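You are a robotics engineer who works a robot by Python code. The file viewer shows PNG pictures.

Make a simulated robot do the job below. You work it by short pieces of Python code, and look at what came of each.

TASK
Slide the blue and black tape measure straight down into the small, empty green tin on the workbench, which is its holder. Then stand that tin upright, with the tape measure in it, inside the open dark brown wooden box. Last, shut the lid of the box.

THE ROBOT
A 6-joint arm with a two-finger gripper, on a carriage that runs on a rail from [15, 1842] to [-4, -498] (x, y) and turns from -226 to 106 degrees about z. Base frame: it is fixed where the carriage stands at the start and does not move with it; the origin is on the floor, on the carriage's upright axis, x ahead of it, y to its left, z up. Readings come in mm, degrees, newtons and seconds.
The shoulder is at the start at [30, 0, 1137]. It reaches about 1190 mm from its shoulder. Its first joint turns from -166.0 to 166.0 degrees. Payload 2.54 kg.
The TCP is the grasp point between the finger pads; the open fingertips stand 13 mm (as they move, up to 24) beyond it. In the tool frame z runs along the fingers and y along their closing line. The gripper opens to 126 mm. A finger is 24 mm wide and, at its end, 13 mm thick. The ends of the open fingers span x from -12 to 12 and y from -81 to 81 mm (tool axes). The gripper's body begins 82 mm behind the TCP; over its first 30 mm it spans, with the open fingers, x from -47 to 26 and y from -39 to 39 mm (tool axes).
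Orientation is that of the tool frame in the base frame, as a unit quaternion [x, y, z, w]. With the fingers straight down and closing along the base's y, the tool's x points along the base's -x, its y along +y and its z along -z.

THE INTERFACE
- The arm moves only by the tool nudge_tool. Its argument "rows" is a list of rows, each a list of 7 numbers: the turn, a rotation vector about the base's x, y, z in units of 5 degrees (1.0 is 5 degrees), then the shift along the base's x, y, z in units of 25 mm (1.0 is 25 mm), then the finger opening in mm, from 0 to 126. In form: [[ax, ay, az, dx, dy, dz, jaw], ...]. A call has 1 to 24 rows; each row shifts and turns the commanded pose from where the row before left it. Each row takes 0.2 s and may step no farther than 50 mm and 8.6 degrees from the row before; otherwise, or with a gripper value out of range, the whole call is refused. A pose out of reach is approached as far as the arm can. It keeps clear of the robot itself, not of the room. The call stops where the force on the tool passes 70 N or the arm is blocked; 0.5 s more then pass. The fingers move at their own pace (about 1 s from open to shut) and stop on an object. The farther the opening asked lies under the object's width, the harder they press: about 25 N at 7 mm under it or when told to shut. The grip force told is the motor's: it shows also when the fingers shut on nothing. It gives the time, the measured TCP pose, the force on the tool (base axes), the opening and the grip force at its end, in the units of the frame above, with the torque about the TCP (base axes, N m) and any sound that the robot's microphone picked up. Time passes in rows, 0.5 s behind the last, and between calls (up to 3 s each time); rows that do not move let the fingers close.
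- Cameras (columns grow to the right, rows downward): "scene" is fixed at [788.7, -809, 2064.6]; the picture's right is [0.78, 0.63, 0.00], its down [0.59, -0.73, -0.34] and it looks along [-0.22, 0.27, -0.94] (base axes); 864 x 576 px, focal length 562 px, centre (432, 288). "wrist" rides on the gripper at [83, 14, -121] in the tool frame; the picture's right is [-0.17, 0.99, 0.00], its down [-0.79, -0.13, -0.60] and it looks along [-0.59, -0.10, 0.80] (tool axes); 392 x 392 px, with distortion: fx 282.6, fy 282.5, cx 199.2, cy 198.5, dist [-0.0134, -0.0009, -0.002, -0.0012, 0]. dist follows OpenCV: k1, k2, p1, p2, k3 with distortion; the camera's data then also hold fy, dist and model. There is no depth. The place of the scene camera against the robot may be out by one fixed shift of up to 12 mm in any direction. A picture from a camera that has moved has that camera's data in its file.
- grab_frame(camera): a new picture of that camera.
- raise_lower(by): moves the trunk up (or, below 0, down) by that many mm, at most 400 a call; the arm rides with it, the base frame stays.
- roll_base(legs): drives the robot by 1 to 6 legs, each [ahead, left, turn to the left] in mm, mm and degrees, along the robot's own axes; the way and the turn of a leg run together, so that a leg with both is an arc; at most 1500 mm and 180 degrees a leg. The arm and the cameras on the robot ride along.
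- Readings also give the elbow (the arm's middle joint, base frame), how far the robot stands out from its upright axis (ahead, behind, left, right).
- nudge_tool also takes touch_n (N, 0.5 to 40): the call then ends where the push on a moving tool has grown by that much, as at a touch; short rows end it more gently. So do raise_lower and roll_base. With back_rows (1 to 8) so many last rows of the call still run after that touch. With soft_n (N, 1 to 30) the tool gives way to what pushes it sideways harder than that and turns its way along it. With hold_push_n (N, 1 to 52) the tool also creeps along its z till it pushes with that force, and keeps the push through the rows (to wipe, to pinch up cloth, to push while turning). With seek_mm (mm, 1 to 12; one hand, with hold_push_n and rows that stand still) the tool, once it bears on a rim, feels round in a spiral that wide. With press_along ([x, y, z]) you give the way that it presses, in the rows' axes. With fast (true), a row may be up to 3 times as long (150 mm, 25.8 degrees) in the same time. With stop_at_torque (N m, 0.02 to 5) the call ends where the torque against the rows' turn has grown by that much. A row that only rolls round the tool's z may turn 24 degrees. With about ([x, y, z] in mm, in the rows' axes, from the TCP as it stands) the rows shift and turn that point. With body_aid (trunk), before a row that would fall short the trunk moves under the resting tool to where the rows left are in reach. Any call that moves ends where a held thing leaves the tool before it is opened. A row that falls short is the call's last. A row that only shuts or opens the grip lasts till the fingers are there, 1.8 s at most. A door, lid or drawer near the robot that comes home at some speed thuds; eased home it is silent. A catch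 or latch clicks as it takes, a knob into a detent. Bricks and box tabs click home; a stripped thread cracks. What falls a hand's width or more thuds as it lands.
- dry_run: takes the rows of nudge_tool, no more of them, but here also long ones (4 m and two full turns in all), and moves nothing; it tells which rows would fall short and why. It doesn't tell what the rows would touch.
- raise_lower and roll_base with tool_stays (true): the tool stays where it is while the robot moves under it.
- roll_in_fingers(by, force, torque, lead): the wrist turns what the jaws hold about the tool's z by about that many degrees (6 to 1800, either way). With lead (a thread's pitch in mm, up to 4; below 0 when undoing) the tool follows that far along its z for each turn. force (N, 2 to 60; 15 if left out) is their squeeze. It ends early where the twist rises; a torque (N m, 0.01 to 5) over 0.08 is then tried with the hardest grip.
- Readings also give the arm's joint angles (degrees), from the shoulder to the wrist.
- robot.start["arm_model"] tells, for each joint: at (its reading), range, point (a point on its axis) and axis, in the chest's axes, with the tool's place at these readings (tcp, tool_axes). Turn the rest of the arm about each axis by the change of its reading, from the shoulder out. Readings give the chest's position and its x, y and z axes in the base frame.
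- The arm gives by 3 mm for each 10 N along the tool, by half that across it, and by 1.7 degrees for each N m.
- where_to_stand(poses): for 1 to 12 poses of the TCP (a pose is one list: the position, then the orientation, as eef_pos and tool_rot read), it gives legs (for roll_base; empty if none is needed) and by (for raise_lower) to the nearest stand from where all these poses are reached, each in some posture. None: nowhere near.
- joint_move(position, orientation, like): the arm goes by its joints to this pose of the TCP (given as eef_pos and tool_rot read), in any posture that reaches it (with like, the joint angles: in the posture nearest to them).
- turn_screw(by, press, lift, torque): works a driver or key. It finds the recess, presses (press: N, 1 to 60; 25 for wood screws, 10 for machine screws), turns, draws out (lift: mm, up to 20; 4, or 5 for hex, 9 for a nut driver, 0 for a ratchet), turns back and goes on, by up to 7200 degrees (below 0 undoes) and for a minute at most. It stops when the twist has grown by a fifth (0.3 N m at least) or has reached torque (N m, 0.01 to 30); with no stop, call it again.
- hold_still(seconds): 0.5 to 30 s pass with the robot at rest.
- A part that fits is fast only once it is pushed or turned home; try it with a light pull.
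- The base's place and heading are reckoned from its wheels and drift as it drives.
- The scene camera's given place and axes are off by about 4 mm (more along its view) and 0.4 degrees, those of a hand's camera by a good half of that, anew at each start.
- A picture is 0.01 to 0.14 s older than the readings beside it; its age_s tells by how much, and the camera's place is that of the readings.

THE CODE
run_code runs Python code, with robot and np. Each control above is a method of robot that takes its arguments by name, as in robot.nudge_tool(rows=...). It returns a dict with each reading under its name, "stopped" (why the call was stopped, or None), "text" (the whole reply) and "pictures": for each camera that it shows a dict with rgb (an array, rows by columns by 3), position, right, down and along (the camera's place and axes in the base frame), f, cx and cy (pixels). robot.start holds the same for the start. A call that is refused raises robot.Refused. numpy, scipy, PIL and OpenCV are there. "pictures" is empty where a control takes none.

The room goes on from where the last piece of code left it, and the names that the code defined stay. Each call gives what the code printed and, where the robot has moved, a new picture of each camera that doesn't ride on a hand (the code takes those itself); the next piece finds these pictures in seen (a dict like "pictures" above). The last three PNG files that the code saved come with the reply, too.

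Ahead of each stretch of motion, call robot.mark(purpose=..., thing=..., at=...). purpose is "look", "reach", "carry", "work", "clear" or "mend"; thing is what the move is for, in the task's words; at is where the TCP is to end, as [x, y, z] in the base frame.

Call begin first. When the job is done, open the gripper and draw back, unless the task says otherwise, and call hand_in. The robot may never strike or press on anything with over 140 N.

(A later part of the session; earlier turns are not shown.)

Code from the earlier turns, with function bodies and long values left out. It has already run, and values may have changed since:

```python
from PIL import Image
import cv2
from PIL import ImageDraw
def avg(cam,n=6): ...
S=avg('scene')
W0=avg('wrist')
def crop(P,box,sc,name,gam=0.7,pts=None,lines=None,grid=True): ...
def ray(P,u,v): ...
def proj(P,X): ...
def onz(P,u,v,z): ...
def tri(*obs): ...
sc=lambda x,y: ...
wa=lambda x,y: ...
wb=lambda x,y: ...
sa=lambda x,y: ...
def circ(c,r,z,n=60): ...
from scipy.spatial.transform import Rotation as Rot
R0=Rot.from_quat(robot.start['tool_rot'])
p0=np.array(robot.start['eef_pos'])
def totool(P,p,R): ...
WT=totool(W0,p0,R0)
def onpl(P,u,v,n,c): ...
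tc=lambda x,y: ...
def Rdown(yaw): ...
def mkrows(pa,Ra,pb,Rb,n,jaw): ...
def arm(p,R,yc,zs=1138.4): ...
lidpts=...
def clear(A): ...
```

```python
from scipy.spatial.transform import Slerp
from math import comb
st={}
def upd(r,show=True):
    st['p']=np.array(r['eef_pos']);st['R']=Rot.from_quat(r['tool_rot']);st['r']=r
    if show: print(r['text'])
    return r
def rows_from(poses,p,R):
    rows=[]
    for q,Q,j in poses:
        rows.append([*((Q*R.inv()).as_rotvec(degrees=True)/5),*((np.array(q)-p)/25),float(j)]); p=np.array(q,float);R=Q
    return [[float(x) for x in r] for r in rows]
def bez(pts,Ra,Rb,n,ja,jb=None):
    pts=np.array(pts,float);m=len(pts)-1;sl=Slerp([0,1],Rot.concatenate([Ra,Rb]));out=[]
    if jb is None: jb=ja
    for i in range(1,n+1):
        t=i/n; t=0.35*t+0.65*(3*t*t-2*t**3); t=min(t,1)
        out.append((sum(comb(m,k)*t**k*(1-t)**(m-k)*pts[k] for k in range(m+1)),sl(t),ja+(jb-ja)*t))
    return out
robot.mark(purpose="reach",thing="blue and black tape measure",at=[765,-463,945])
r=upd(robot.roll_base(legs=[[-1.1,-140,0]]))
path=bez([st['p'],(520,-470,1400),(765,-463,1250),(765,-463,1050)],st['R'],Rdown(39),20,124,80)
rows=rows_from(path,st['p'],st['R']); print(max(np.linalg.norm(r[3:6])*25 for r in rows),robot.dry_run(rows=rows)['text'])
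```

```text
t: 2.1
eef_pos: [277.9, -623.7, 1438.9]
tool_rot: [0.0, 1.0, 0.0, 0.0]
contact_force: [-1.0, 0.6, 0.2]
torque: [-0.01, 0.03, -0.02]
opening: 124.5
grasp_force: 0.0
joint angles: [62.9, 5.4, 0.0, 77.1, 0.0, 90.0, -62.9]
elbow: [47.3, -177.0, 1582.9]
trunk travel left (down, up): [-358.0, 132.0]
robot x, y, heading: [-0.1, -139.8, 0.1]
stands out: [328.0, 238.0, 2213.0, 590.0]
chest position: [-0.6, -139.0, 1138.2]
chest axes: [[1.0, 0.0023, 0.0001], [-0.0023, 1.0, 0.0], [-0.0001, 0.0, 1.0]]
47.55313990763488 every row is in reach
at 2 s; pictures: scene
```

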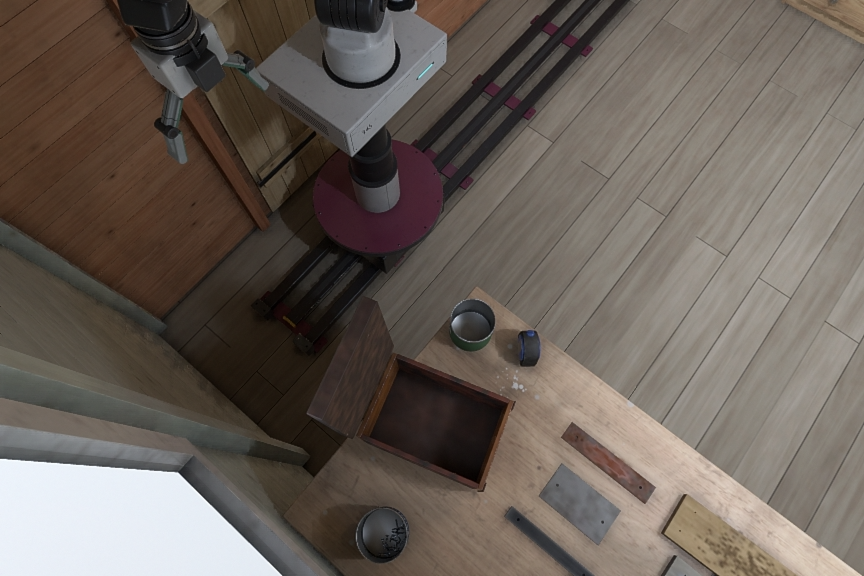

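```python
W1=avg('wrist');S1=avg('scene');pose1=(st['p'],st['R'])
r=upd(robot.nudge_tool(rows=rows))
W2=avg('wrist');S2=avg('scene');pose2=(st['p'],st['R'])
crop(W1,(80,130,340,330),4.2,'a.png');crop(W2,(0,0,392,392),2.8,'b.png')
```

```text
t: 6.5
eef_pos: [764.9, -463.8, 1048.7]
tool_rot: [0.428, 0.904, -0.001, -0.001]
contact_force: [-0.5, 0.1, -0.5]
torque: [0.0, 0.01, -0.02]
opening: 79.5
grasp_force: 0.2
joint angles: [23.9, 46.5, 0.0, 112.9, -0.1, 90.1, 27.0]
elbow: [327.5, -270.0, 1445.0]
joints allow a turn about the tool's z of: [140.0, -200.0]
trunk travel left (down, up): [-358.0, 132.0]
robot x, y, heading: [-0.1, -139.9, 0.1]
stands out: [817.0, 238.0, 2213.0, 590.0]
chest position: [-0.4, -139.1, 1138.2]
chest axes: [[1.0, 0.0023, -0.0001], [-0.0023, 1.0, 0.0001], [0.0001, -0.0001, 1.0]]
at 6 s; pictures: scene, a.png, b.png
```

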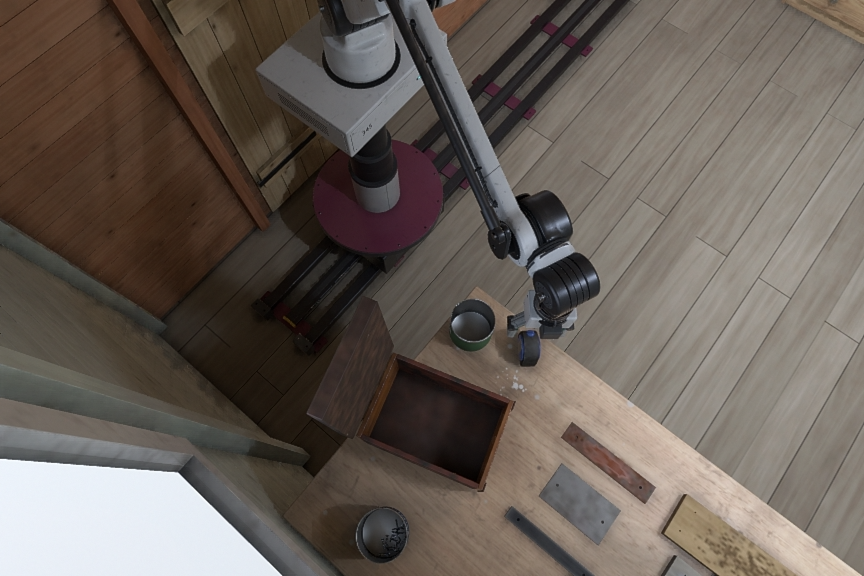

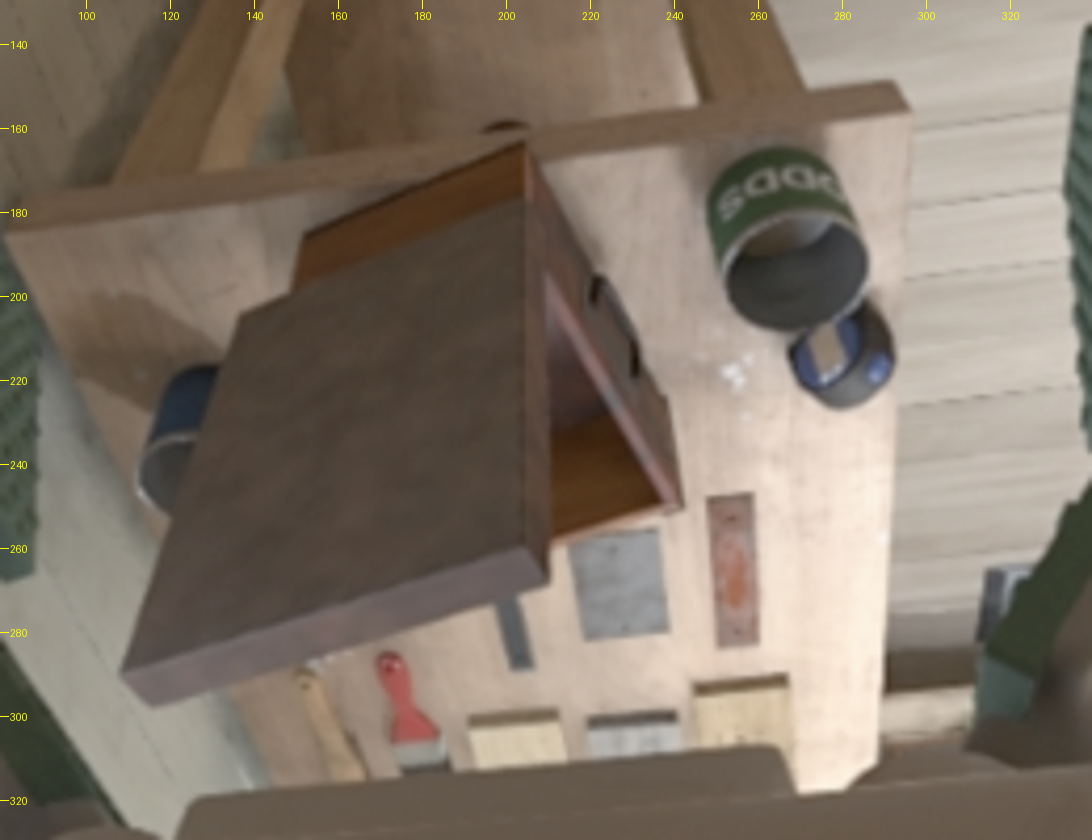

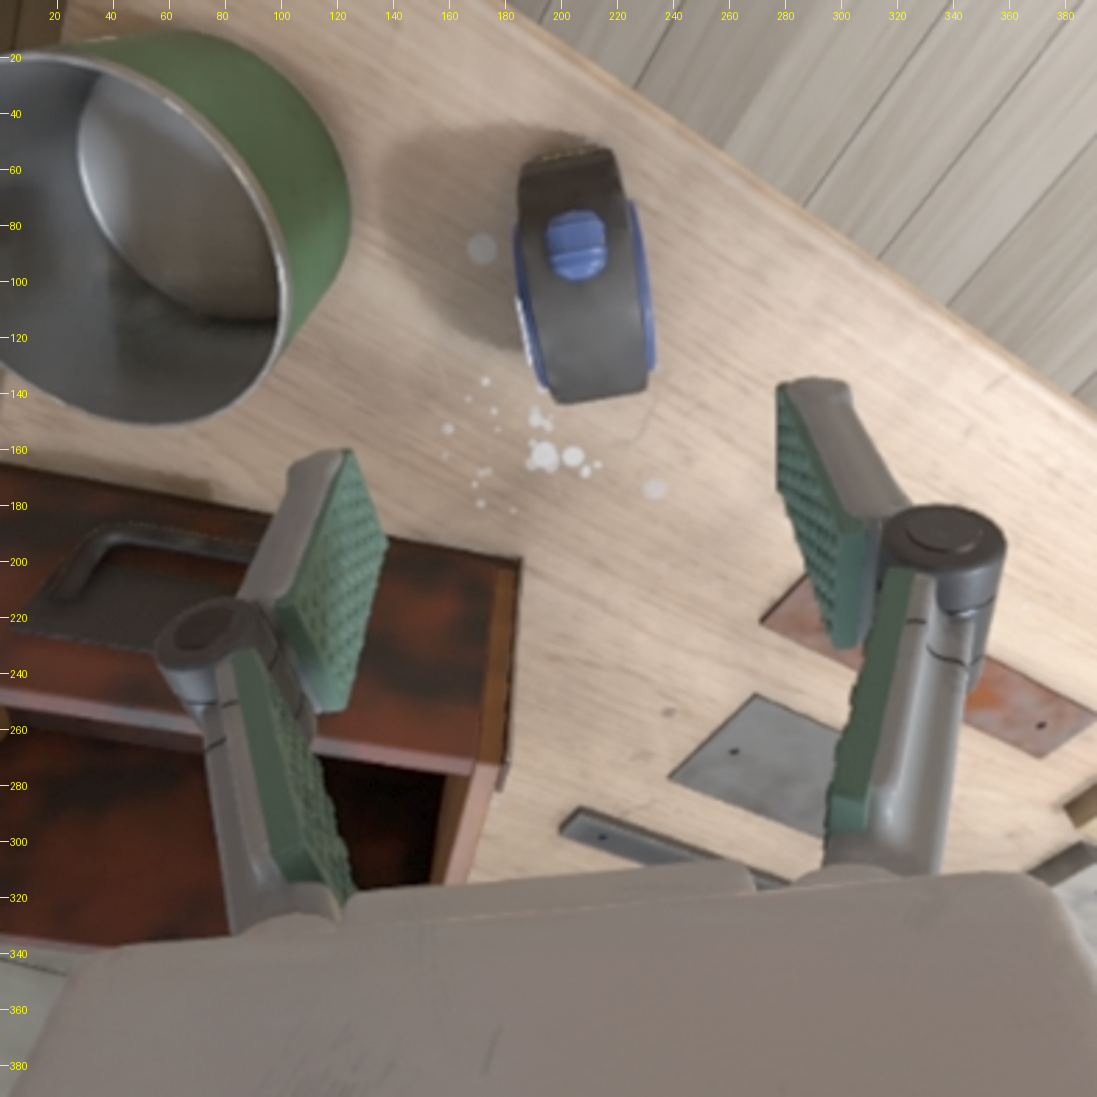

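```python
crop(W2,(150,35,260,185),7.5,'a.png');crop(W2,(0,0,140,160),7,'b.png')
def arm(p,R,yc=-139.1,zs=1138.2):
    w=np.array(p,float)-R.apply([0,0,235.7]); s=np.array([29.6,yc,zs]); h=w-s; rho=np.hypot(*h[:2]); e1=np.array([h[0]/rho,h[1]/rho,0]); ez=np.array([0,0,1.])
    k=w-99.9*e1; rho-=99.9; d=np.hypot(rho,h[2]); a=447.2;b=412.8
    if d>a+b: return None
    al=np.arctan2(h[2],rho)+np.arccos((a*a+d*d-b*b)/(2*a*d)); e=s+a*(np.cos(al)*e1+np.sin(al)*ez)
    return dict(w=w,k=k,e=e,s=s,e1=e1,lat=np.cross(e1,ez),d=d)
A=arm(st['p'],st['R']);print(A)
L=[[st['p'],A['w'],A['k'],A['e']]]+[[A['w']+o*A['lat'],A['k']+o*A['lat'],A['e']+o*A['lat']] for o in(-50,50,70)]
crop(S2,(420,110,630,380),4,'c.png',lines=[proj(S2,np.array(l)) for l in L])
```

```text
{'w': array([ 765.53, -463.58, 1284.4 ]), 'k': array([ 674.12, -423.27, 1284.4 ]), 'e': array([ 326.52, -270.01, 1445.92]), 's': array([  29.6, -139.1, 1138.2]), 'e1': array([ 0.92, -0.4 ,  0.  ]), 'lat': array([-0.4 , -0.92,  0.  ]), 'd': np.float64(719.3970178701405)}
at 6 s; pictures: a.png, b.png, c.png
```

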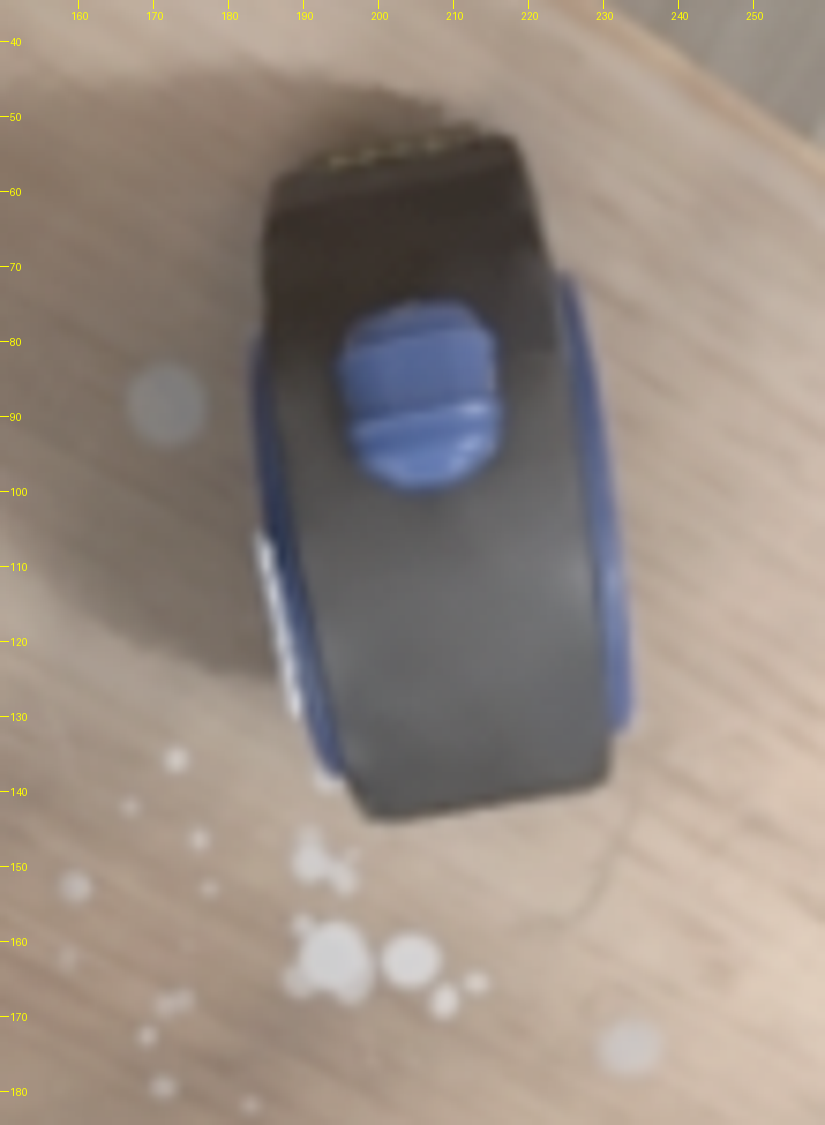

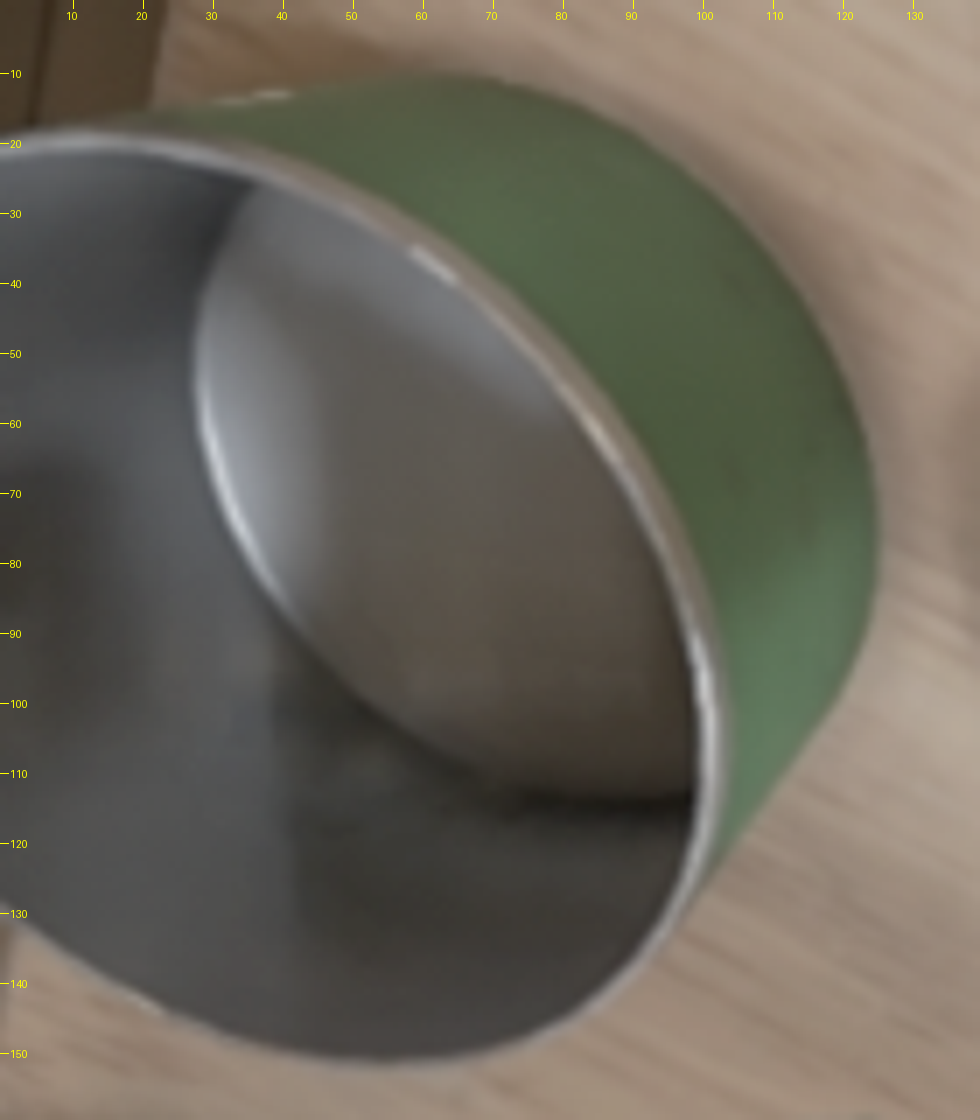

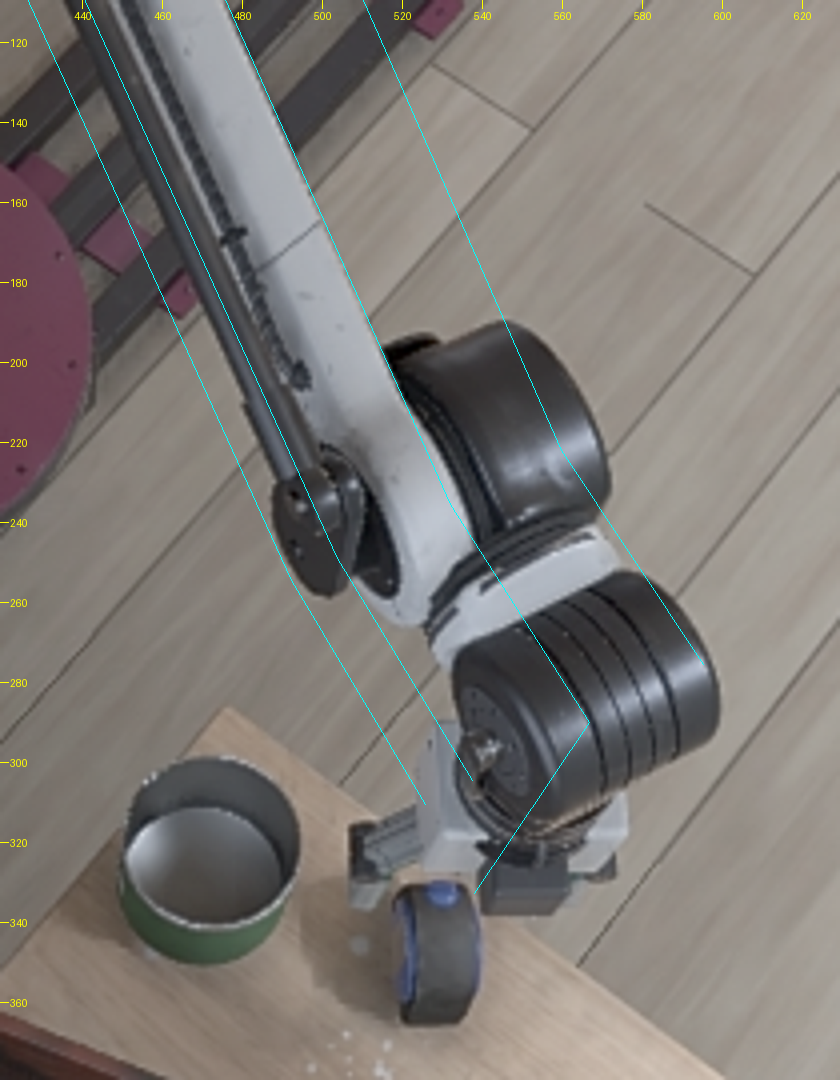

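```python
from scipy.optimize import least_squares
w1=lambda x,y:(80+x/4.2-.5,130+y/4.2-.5); w2=lambda x,y:(x/2.8-.5,y/2.8-.5); w2a=lambda x,y:(150+x/7.5-.5,35+y/7.5-.5); w2b=lambda x,y:(x/7-.5,y/7-.5)
V={'S':S,'W0':W0,'W1':W1,'W2':W2}
O={
'tc':{'S':sc(819,30),'W0':wb(738,165),'W1':w1(913,113)},
'spot':{'S':sc(991,476),'W0':wb(313,885),'W1':w1(733,370),'W2':w2a(333,960)},
'spotb':{'S':sc(1017,480),'W0':wb(339,913),'W2':w2a(411,960)},
'spot2':{'S':sc(1089,527),'W0':wb(371,1012),'W2':w2a(630,1047)},
'spot3':{'S':tc(88,472),'W2':w2a(166,403)},
'spot4':{'S':tc(29,875),'W2':w2a(177,759)},
'r1':{'S':sa(424,65),'W0':wa(823,616),'W1':w1(752,492)},
'r2':{'S':sa(363,150),'W0':wa(764,622),'W1':w1(706,497),'W2':w2(761,622)},
'r3':{'S':sa(886,426),'W0':wa(856,808),'W1':w1(759,644)},
'r4':{'S':sa(826,517),'W0':wa(803,814),'W1':w1(717,648),'W2':w2(1041,758)},
'rh':{'S':sa(800,426),'W2':w2(1041,725)},
'g1':{'S':sa(694,554),'W0':wa(736,793),'W1':w1(668,632)},
'g2':{'S':sa(569,745),'W0':wa(628,802),'W1':w1(585,640)},
'g3':{'S':sa(366,292),'W0':wa(707,660),'W1':w1(658,528),'W2':w2(756,694)},
'g4':{'S':sa(242,473),'W2':w2(668,777)},
'gh':{'S':sa(343,413),'W2':w2(734,751)},
'dh':{'S':sa(128,602),'W2':w2(602,837)},
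'lidinR':{'S':sc(371,97),'W0':wa(328,759),'W1':w1(549,582)},
'lidoutR':{'S':sc(311,72),'W0':wa(281,709),'W1':w1(524,544)},
'lidinL':{'S':sc(124,628),'W1':w1(152,708)},
'lidoutL':{'S':sc(52,600),'W1':w1(121,674)},
'lidbotoutR':{'W0':wa(428,246),'W1':w1(523,197)},
'boxfR':{'S':sc(981,545),'W0':wa(686,646),'W1':w1(677,512),'W2':w2(502,766)},
'boxbotR':{'W0':wa(473,168),'W1':w1(526,141)},
}
def adj(P,x):
    Q=dict(P); M=np.stack([P['right'],P['down'],P['along']],1); Q['position']=P['position']+M@x[:3]
    M=M@Rot.from_rotvec(x[3:6],degrees=True).as_matrix(); Q['right'],Q['down'],Q['along']=M.T; return Q
def cams(x):
    C={k:adj(P,x[:6] if k[0]=='S' else x[6:12]) for k,P in V.items()}
    C['W0']['position']=C['W0']['position']+[x[12],x[13],0]; return C
W2T=totool(W2,*pose2)
def bundle():
    keys=list(O); X0=np.array([tri(*[(V[c],*uv) for c,uv in O[k].items()])[0] for k in keys])
    def res(x):
        C=cams(x);X=x[14:].reshape(-1,3);r=[x[:3]/7,x[3:6]/.4,x[6:9]/2,x[9:12]/.25,x[12:14]/1.5]
        for k,Xk in zip(keys,X):
            for c,uv in O[k].items(): r.append((proj(C[c],Xk)[0]-uv)/0.4)
        T=adj(W2T,x[6:12]); a=onpl(T,338,137,(1,0,0),12);b=onpl(T,72,176,(1,0,0),12);c=onpl(T,346.5,195,(1,0,0),12);d=onpl(T,65,230,(1,0,0),12)
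        r.append(np.array([(a[1]+b[1])/2/.4,(c[1]+d[1])/2/.4]))
        return np.concatenate(r)
    s=least_squares(res,np.r_[np.zeros(14),X0.ravel()],loss='soft_l1'); print(s.x[:14],np.sqrt(np.mean(s.fun**2)))
    return s.x[:14],dict(zip(keys,s.x[14:].reshape(-1,3)))
cal,PT=bundle();C=cams(cal)
for k,v in PT.items():print(k,v)
rim2=[w2b(*p) for p in [(10,150),(100,143),(200,160),(300,190),(430,262),(530,360),(600,437),(660,550),(700,660),(708,750),(690,870),(640,965),(560,1025),(460,1062),(380,1067),(270,1052),(150,1005),(50,942)]]
sb=lambda x,y:(435+x/9-.5,285+y/9-.5)
rimS=[sb(*p) for p in [(150,268),(185,195),(238,150),(380,129),(440,150),(500,200),(540,280),(537,370),(490,457),(430,495),(330,511),(275,497),(215,465),(165,405)]]
bot2=[w2b(*p) for p in [(480,75),(600,112),(700,180),(800,295),(860,420),(877,530)]]
def cres(P,pts,c,r,z): return [np.linalg.norm(onz(P,u,v,z)[:2]-c)-r for u,v in pts]
s=least_squares(lambda x:cres(C['W2'],rim2,x[:2],x[2],x[3])+cres(C['S'],rimS,x[:2],x[2],x[3]),[643,-500,45,969]);print('rim',s.x,np.std(s.fun));tin=s.x
s=least_squares(lambda x:cres(C['W2'],bot2,tin[:2],x[0],x[1]),[44,888]);print('bot',s.x,np.std(s.fun))
print('btn',tri((C['S'],*tc(462,245)),(C['W2'],*w2a(422,400)),(C['W0'],*wb(675,887))))
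for n,p,z in [('bl',(365,823),945),('br',(609,783),945),('fl',(270,180),893),('fr',(520,137),893),('clipa',(258,535),940),('clipb',(293,716),940),('Ra',(577,275),925),('Rb',(633,725),942),('Rm',(622,520),950),('La',(250,340),925),('Lb',(325,772),942),('tl',(312,620),957),('tr',(602,580),957)]:
    X=onz(C['W2'],*w2a(*p),z);print(n,X,st['R'].inv().apply(X-st['p']))
```

```text
[ 3.75 10.2   2.82 -0.04 -0.   -0.2  -3.5   0.71  0.03 -0.03  0.21 -0.33
  3.46 -0.48] 0.6416524298939336
tc [ 599.75 -410.96  878.35]
spot [ 797.59 -537.09  883.46]
spotb [ 808.1  -531.2   883.45]
spot2 [ 846.65 -527.64  882.56]
spot3 [ 738.03 -475.92  882.7 ]
spot4 [ 761.82 -519.65  883.38]
r1 [ 931.65 -524.37  884.01]
r2 [ 931.83 -563.32  884.39]
r3 [1131.45 -524.84  885.17]
r4 [1131.07 -563.87  886.  ]
rh [1107.1  -544.53  887.24]
g1 [1100.95 -604.96  885.5 ]
g2 [1101.4  -683.44  883.74]
g3 [ 961.3  -604.12  884.4 ]
g4 [ 961.54 -683.32  884.02]
gh [ 977.81 -644.12  886.47]
dh [ 954.34 -743.7   890.67]
lidinR [ 562.23 -654.03 1259.72]
lidoutR [ 539.93 -660.58 1258.47]
lidinL [ 617.27 -833.59 1261.03]
lidoutL [ 593.96 -841.02 1259.29]
lidbotoutR [ 552.58 -660.28  992.7 ]
boxfR [ 813.16 -589.99  999.68]
boxbotR [ 579.59 -661.16  881.9 ]
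rim [ 652.43 -503.4    45.15  967.54] 0.3326499760770996
bot [ 46.44 891.78] 0.21892697499677674
btn (array([ 758.2, -444.8,  944.1]), [0.7, 0.8, 0.5])
bl [ 775.82 -488.71  945.  ] [-26.29  -7.06 103.69]
br [ 797.55 -470.3   945.  ] [-25.81  21.41 103.62]
fl [ 736.56 -443.68  893.  ] [ 33.38  -8.76 155.76]
fr [ 759.91 -424.75  893.  ] [ 33.22  21.31 155.68]
clipa [ 749.82 -466.94  940.  ] [  7.02 -13.37 108.74]
clipb [ 763.15 -483.34  940.  ] [-14.11 -13.44 108.72]
Ra [ 768.15 -429.44  925.  ] [ 24.4   24.62 123.66]
Rb [ 796.93 -463.99  942.  ] [-20.55  24.94 106.61]
Rm [ 780.62 -443.36  950.  ] [ 5.75 25.38 98.64]
La [ 740.66 -453.15  925.  ] [ 23.48 -11.67 123.75]
Lb [ 769.31 -486.71  942.  ] [-20.62 -10.83 106.71]
tl [ 756.8 -466.5  957. ] [ 2.96 -7.73 91.72]
tr [ 780.44 -447.9   957.  ] [ 2.36 22.34 91.64]
at 6 s; pictures: none, as the robot has not moved
```

```python
print(W2T['position'],adj(W2T,cal[6:12])['position'])
T=adj(W2T,cal[6:12])
for n,p in dict(Rt=(777,387),Rb=(840,520),Lt=(351,450),Lb=(291,595),Rout=(846,384),Lout=(290,468),kR=(1006,545),kL=(155,650)).items(): print(n,onpl(T,*w2(*p),(1,0,0),12),onpl(W2T,*w2(*p),(1,0,0),12))
L=[circ(tin[:2],tin[2],tin[3]),circ(tin[:2],44.5,883.5)]
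crop(C['S'],(435,285,555,385),6,'a.png',lines=[proj(C['S'],l) for l in L])
crop(C['W0'],(185,150,265,240),6.66,'b.png',lines=[proj(C['W0'],l) for l in L])
crop(C['W1'],(230,150,310,240),6.66,'c.png',lines=[proj(C['W1'],l) for l in L])
def hcat(ns,out):
    ims=[Image.open(n).copy() for n in ns];o=Image.new('RGB',(sum(i.width for i in ims),max(i.height for i in ims)));x=0
    for i in ims:o.paste(i,(x,0));x+=i.width
    import os
    for n in ns: os.remove(n)
    o.save(out)
hcat(['a.png','b.png','c.png'],'d.png')
crop(C['W2'],(0,0,140,160),6,'e.png',lines=[proj(C['W2'],l) for l in L])
for k in O: print(k,{c:(proj(C[c],PT[k])[0]-uv).round(1).tolist() for c,uv in O[k].items()})
```

```text
[  81.65   15.03 -121.56] [  81.66   11.48 -121.96]
Rt [12.   41.98 17.37] [12.   45.06 17.46]
Rb [ 12.    41.21 -27.42] [ 12.    44.27 -27.24]
Lt [ 12.   -41.99  17.36] [ 12.   -39.15  18.64]
Lb [ 12.   -41.62 -28.19] [ 12.   -38.79 -27.2 ]
Rout [12.   54.01 14.47] [12.   57.02 14.4 ]
Lout [ 12.   -53.67  13.5 ] [ 12.   -50.97  14.92]
kR [ 12.    59.92 -37.82] [ 12.    62.83 -37.78]
kL [ 12.   -60.01 -37.35] [ 12.   -57.41 -36.25]
tc {'S': [-0.0, 0.1], 'W0': [-0.1, 0.1], 'W1': [0.1, -0.1]}
spot {'S': [0.1, -0.2], 'W0': [-0.2, -0.0], 'W1': [-0.4, 0.2], 'W2': [0.0, -0.1]}
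spotb {'S': [0.0, -0.1], 'W0': [-0.1, -0.1], 'W2': [0.0, 0.0]}
spot2 {'S': [-0.0, -0.1], 'W0': [-0.2, -0.1], 'W2': [0.1, 0.0]}
spot3 {'S': [-0.2, -0.1], 'W2': [0.1, 0.0]}
spot4 {'S': [-0.1, -0.0], 'W2': [0.0, 0.0]}
r1 {'S': [-0.2, 0.2], 'W0': [0.1, -0.0], 'W1': [0.4, 0.1]}
r2 {'S': [0.2, -0.0], 'W0': [-0.2, 0.2], 'W1': [-0.0, 0.3], 'W2': [-0.1, -0.2]}
r3 {'S': [-0.0, 0.0], 'W0': [0.0, 0.2], 'W1': [0.1, -0.1]}
r4 {'S': [0.3, -0.2], 'W0': [-0.3, 0.2], 'W1': [-0.0, 0.0], 'W2': [-0.2, -0.1]}
rh {'S': [0.0, -0.0], 'W2': [-0.0, 0.0]}
g1 {'S': [-0.3, 0.2], 'W0': [0.3, 0.2], 'W1': [0.4, -0.1]}
g2 {'S': [0.1, -0.1], 'W0': [-0.0, 0.3], 'W1': [-0.3, -0.3]}
g3 {'S': [0.2, 0.0], 'W0': [-0.1, 0.2], 'W1': [0.2, -0.1], 'W2': [-0.1, -0.0]}
g4 {'S': [-0.3, -0.0], 'W2': [0.2, 0.0]}
gh {'S': [-0.1, 0.0], 'W2': [0.1, 0.0]}
dh {'S': [-0.2, -0.0], 'W2': [0.2, 0.0]}
lidinR {'S': [0.1, -0.0], 'W0': [-0.2, -0.3], 'W1': [0.0, 0.2]}
lidoutR {'S': [-0.5, 0.1], 'W0': [0.5, 0.0], 'W1': [0.0, 0.1]}
lidinL {'S': [-0.1, 0.0], 'W1': [0.1, 0.0]}
lidoutL {'S': [0.3, -0.1], 'W1': [-0.7, -0.0]}
lidbotoutR {'W0': [0.0, 0.1], 'W1': [-0.0, -0.1]}
boxfR {'S': [1.0, 0.4], 'W0': [0.1, -1.1], 'W1': [0.7, -1.1], 'W2': [-0.2, 0.2]}
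boxbotR {'W0': [0.0, 0.2], 'W1': [-0.0, -0.2]}
at 6 s; pictures: d.png, e.png
```

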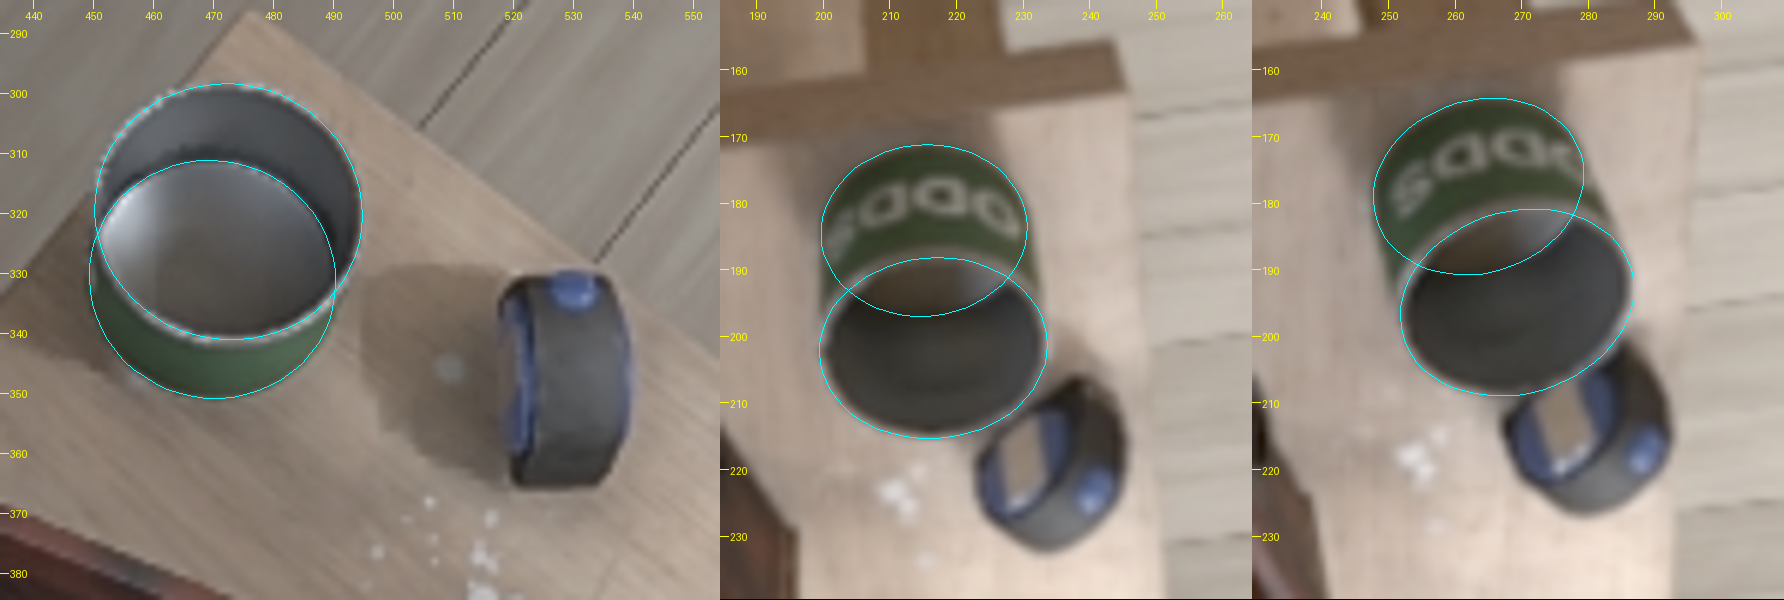

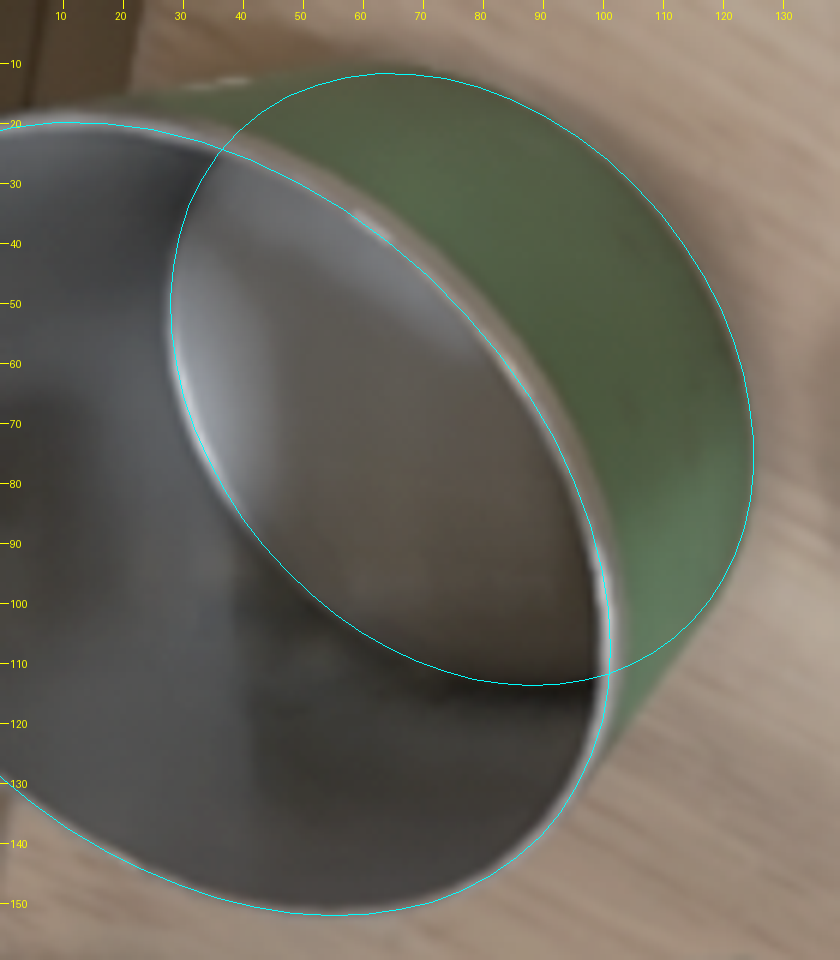

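```python
def rectify(P,o,ex,ey,xr,yr,sc,name,gam=0.7,step=10):
    xs=np.arange(xr[0],xr[1],1/sc);ys=np.arange(yr[1],yr[0],-1/sc);X,Y=np.meshgrid(xs,ys)
    pts=np.array(o,float)+X.reshape(-1,1)*np.array(ex,float)+Y.reshape(-1,1)*np.array(ey,float)
    D=pts-P['position'];x=D@P['right']/(D@P['along']);y=D@P['down']/(D@P['along'])
    if 'dist' in P:
        k1,k2,p1,p2,_=P['dist'];r2=x*x+y*y;g=1+k1*r2+k2*r2*r2;x,y=x*g+2*p1*x*y+p2*(r2+2*x*x),y*g+p1*(r2+2*y*y)+2*p2*x*y
    u=(x*P['f']+P['cx']).reshape(X.shape).astype(np.float32);v=(y*P['f']+P['cy']).reshape(X.shape).astype(np.float32)
    a=cv2.remap((255*(P['rgb']/255.)**gam).astype(np.uint8),u,v,cv2.INTER_CUBIC);im=Image.fromarray(a);d=ImageDraw.Draw(im,'RGBA')
    for gx in np.arange(np.ceil(xr[0]/step)*step,xr[1],step): d.line([((gx-xr[0])*sc,0),((gx-xr[0])*sc,im.height)],fill=(0,255,255,60));d.text(((gx-xr[0])*sc+2,2),str(int(gx)),fill='yellow')
    for gy in np.arange(np.ceil(yr[0]/step)*step,yr[1],step): d.line([(0,(yr[1]-gy)*sc),(im.width,(yr[1]-gy)*sc)],fill=(0,255,255,60));d.text((2,(yr[1]-gy)*sc-10),str(int(gy)),fill='yellow')
    im.save(name)
rectify(T,(11,0,0),(0,1,0),(0,0,1),(-70,70),(-90,30),7,'a.png')
ex=st['R'].apply([1,0,0]);ex[2]=0;ey=st['R'].apply([0,1,0]);ey[2]=0
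o=np.array([*st['p'][:2],0])
rectify(C['W0'],o-10*ey,ex,(0,0,1),(-50,50),(870,970),6,'b.png');rectify(C['W1'],o-10*ey,ex,(0,0,1),(-50,50),(870,970),6,'c.png');hcat(['b.png','c.png'],'d.png')
crop(S1,(120,0,290,170),5,'e.png')
# tangent lines of the outline in the tape's mid plane
for n,P,uv in [('W2 back',C['W2'],w2a(487,806)),('W2 front',C['W2'],w2a(395,150)),('S back',C['S'],tc(410,836)),('S front',C['S'],tc(350,200)),('S btn',C['S'],tc(460,180))]:
    print(n,[ (round((onz(P,*uv,z)-o)@ex,1),z) for z in (885,915,945)])
```

```text
W2 back [(np.float64(-55.0), 885), (np.float64(-40.7), 915), (np.float64(-26.3), 945)]
W2 front [(np.float64(33.0), 885), (np.float64(38.1), 915), (np.float64(43.2), 945)]
S back [(np.float64(-37.2), 885), (np.float64(-43.7), 915), (np.float64(-50.1), 945)]
S front [(np.float64(40.3), 885), (np.float64(31.9), 915), (np.float64(23.4), 945)]
S btn [(np.float64(42.8), 885), (np.float64(34.3), 915), (np.float64(25.7), 945)]
at 6 s; pictures: a.png, d.png, e.png
```

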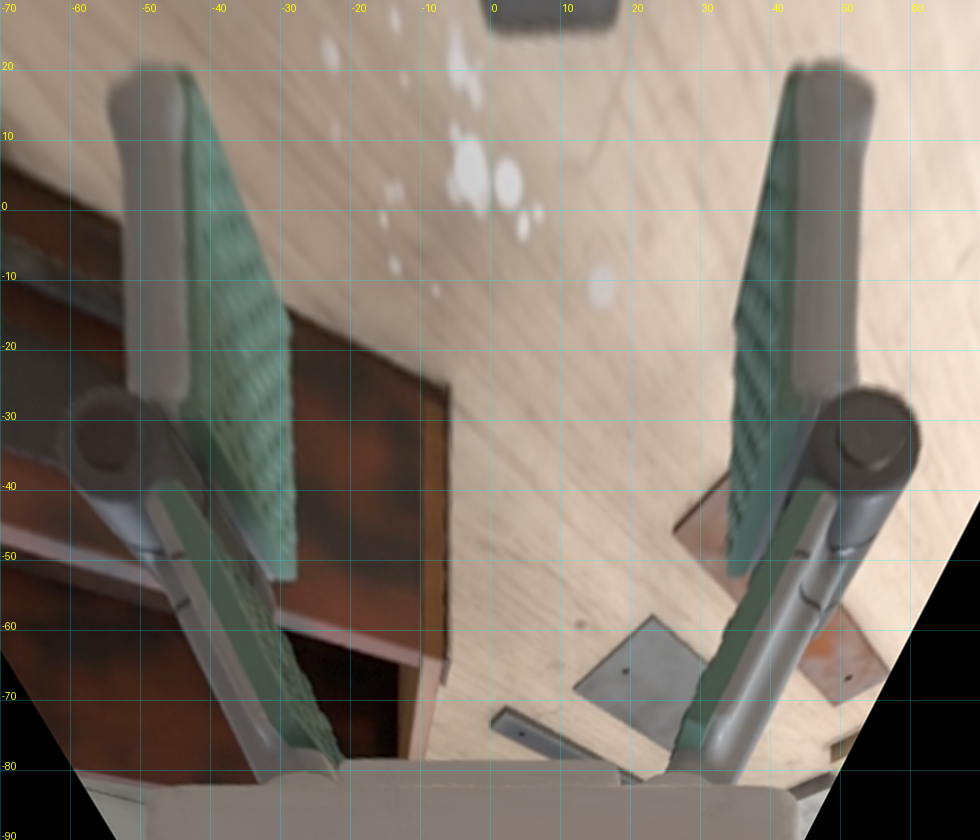

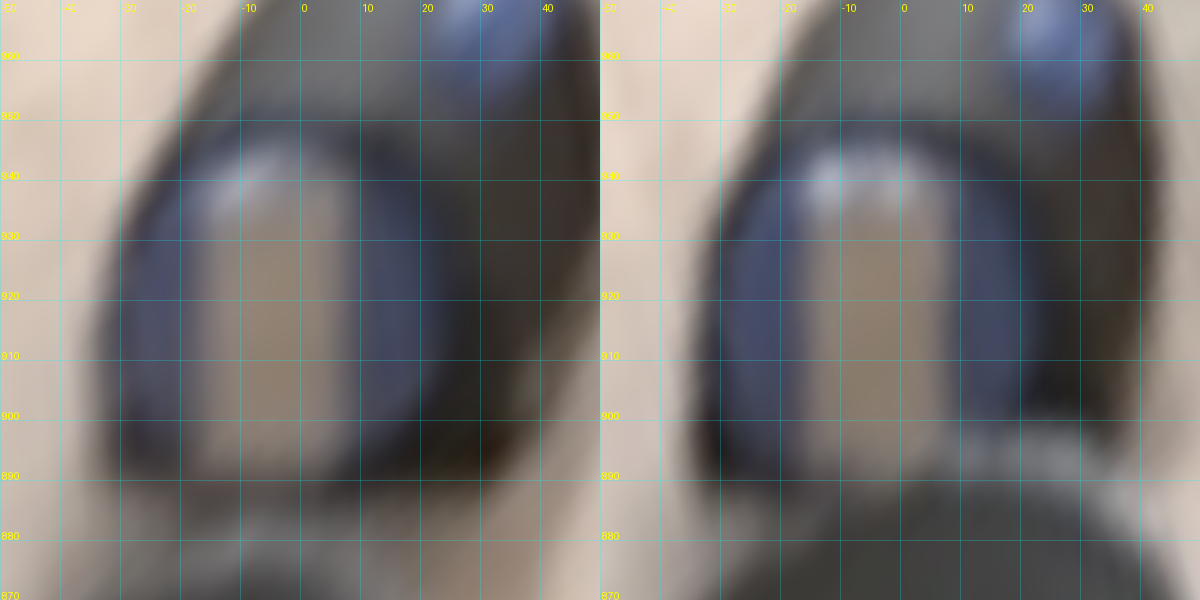

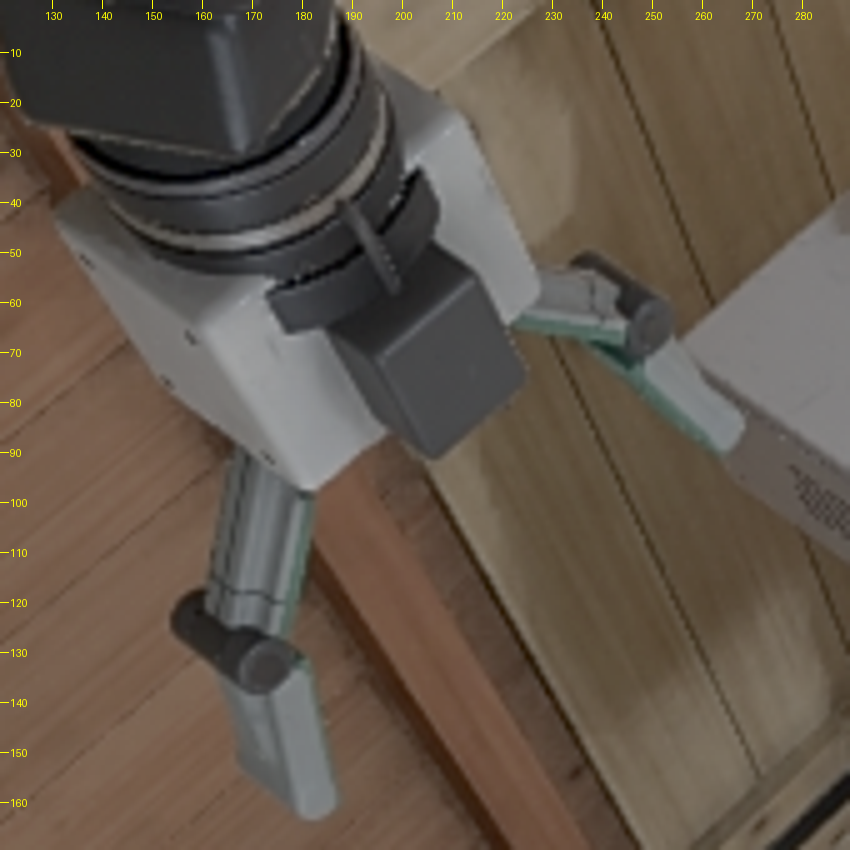

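```python
G=np.array([771.3,-462.4,952.5])
robot.mark(purpose="reach",thing="blue and black tape measure",at=G.tolist())
path=bez([st['p'],(G[0],G[1],1015),(G[0],G[1],990),G],st['R'],Rdown(40),7,80,68)
r=upd(robot.nudge_tool(rows=rows_from(path,st['p'],st['R'])))
W3=avg('wrist');pose3=(st['p'],st['R'])
crop(W3,(0,0,392,392),2.8,'b.png')
T3=adj(totool(W3,*pose3),cal[6:12]);print(T3['position'])
rectify(T3,(11,0,0),(0,1,0),(0,0,1),(-70,70),(-90,50),6,'a.png')
```

```text
t: 8.3
eef_pos: [772.1, -460.7, 953.8]
tool_rot: [0.425, 0.905, -0.002, -0.001]
contact_force: [0.1, 0.7, -0.7]
torque: [0.0, -0.02, 0.02]
opening: 67.5
grasp_force: 0.1
joint angles: [23.6, 53.1, 0.0, 121.4, -0.1, 90.0, 26.8]
elbow: [357.4, -283.0, 1407.8]
joints allow a turn about the tool's z of: [140.0, -190.0]
trunk travel left (down, up): [-358.0, 132.0]
robot x, y, heading: [-0.1, -139.8, 0.1]
stands out: [822.0, 238.0, 2213.0, 590.0]
chest position: [-0.5, -139.0, 1138.2]
chest axes: [[1.0, 0.0023, 0.0], [-0.0023, 1.0, 0.0], [0.0, 0.0, 1.0]]
[  81.75   10.46 -123.65]
at 8 s; pictures: scene, b.png, a.png
```

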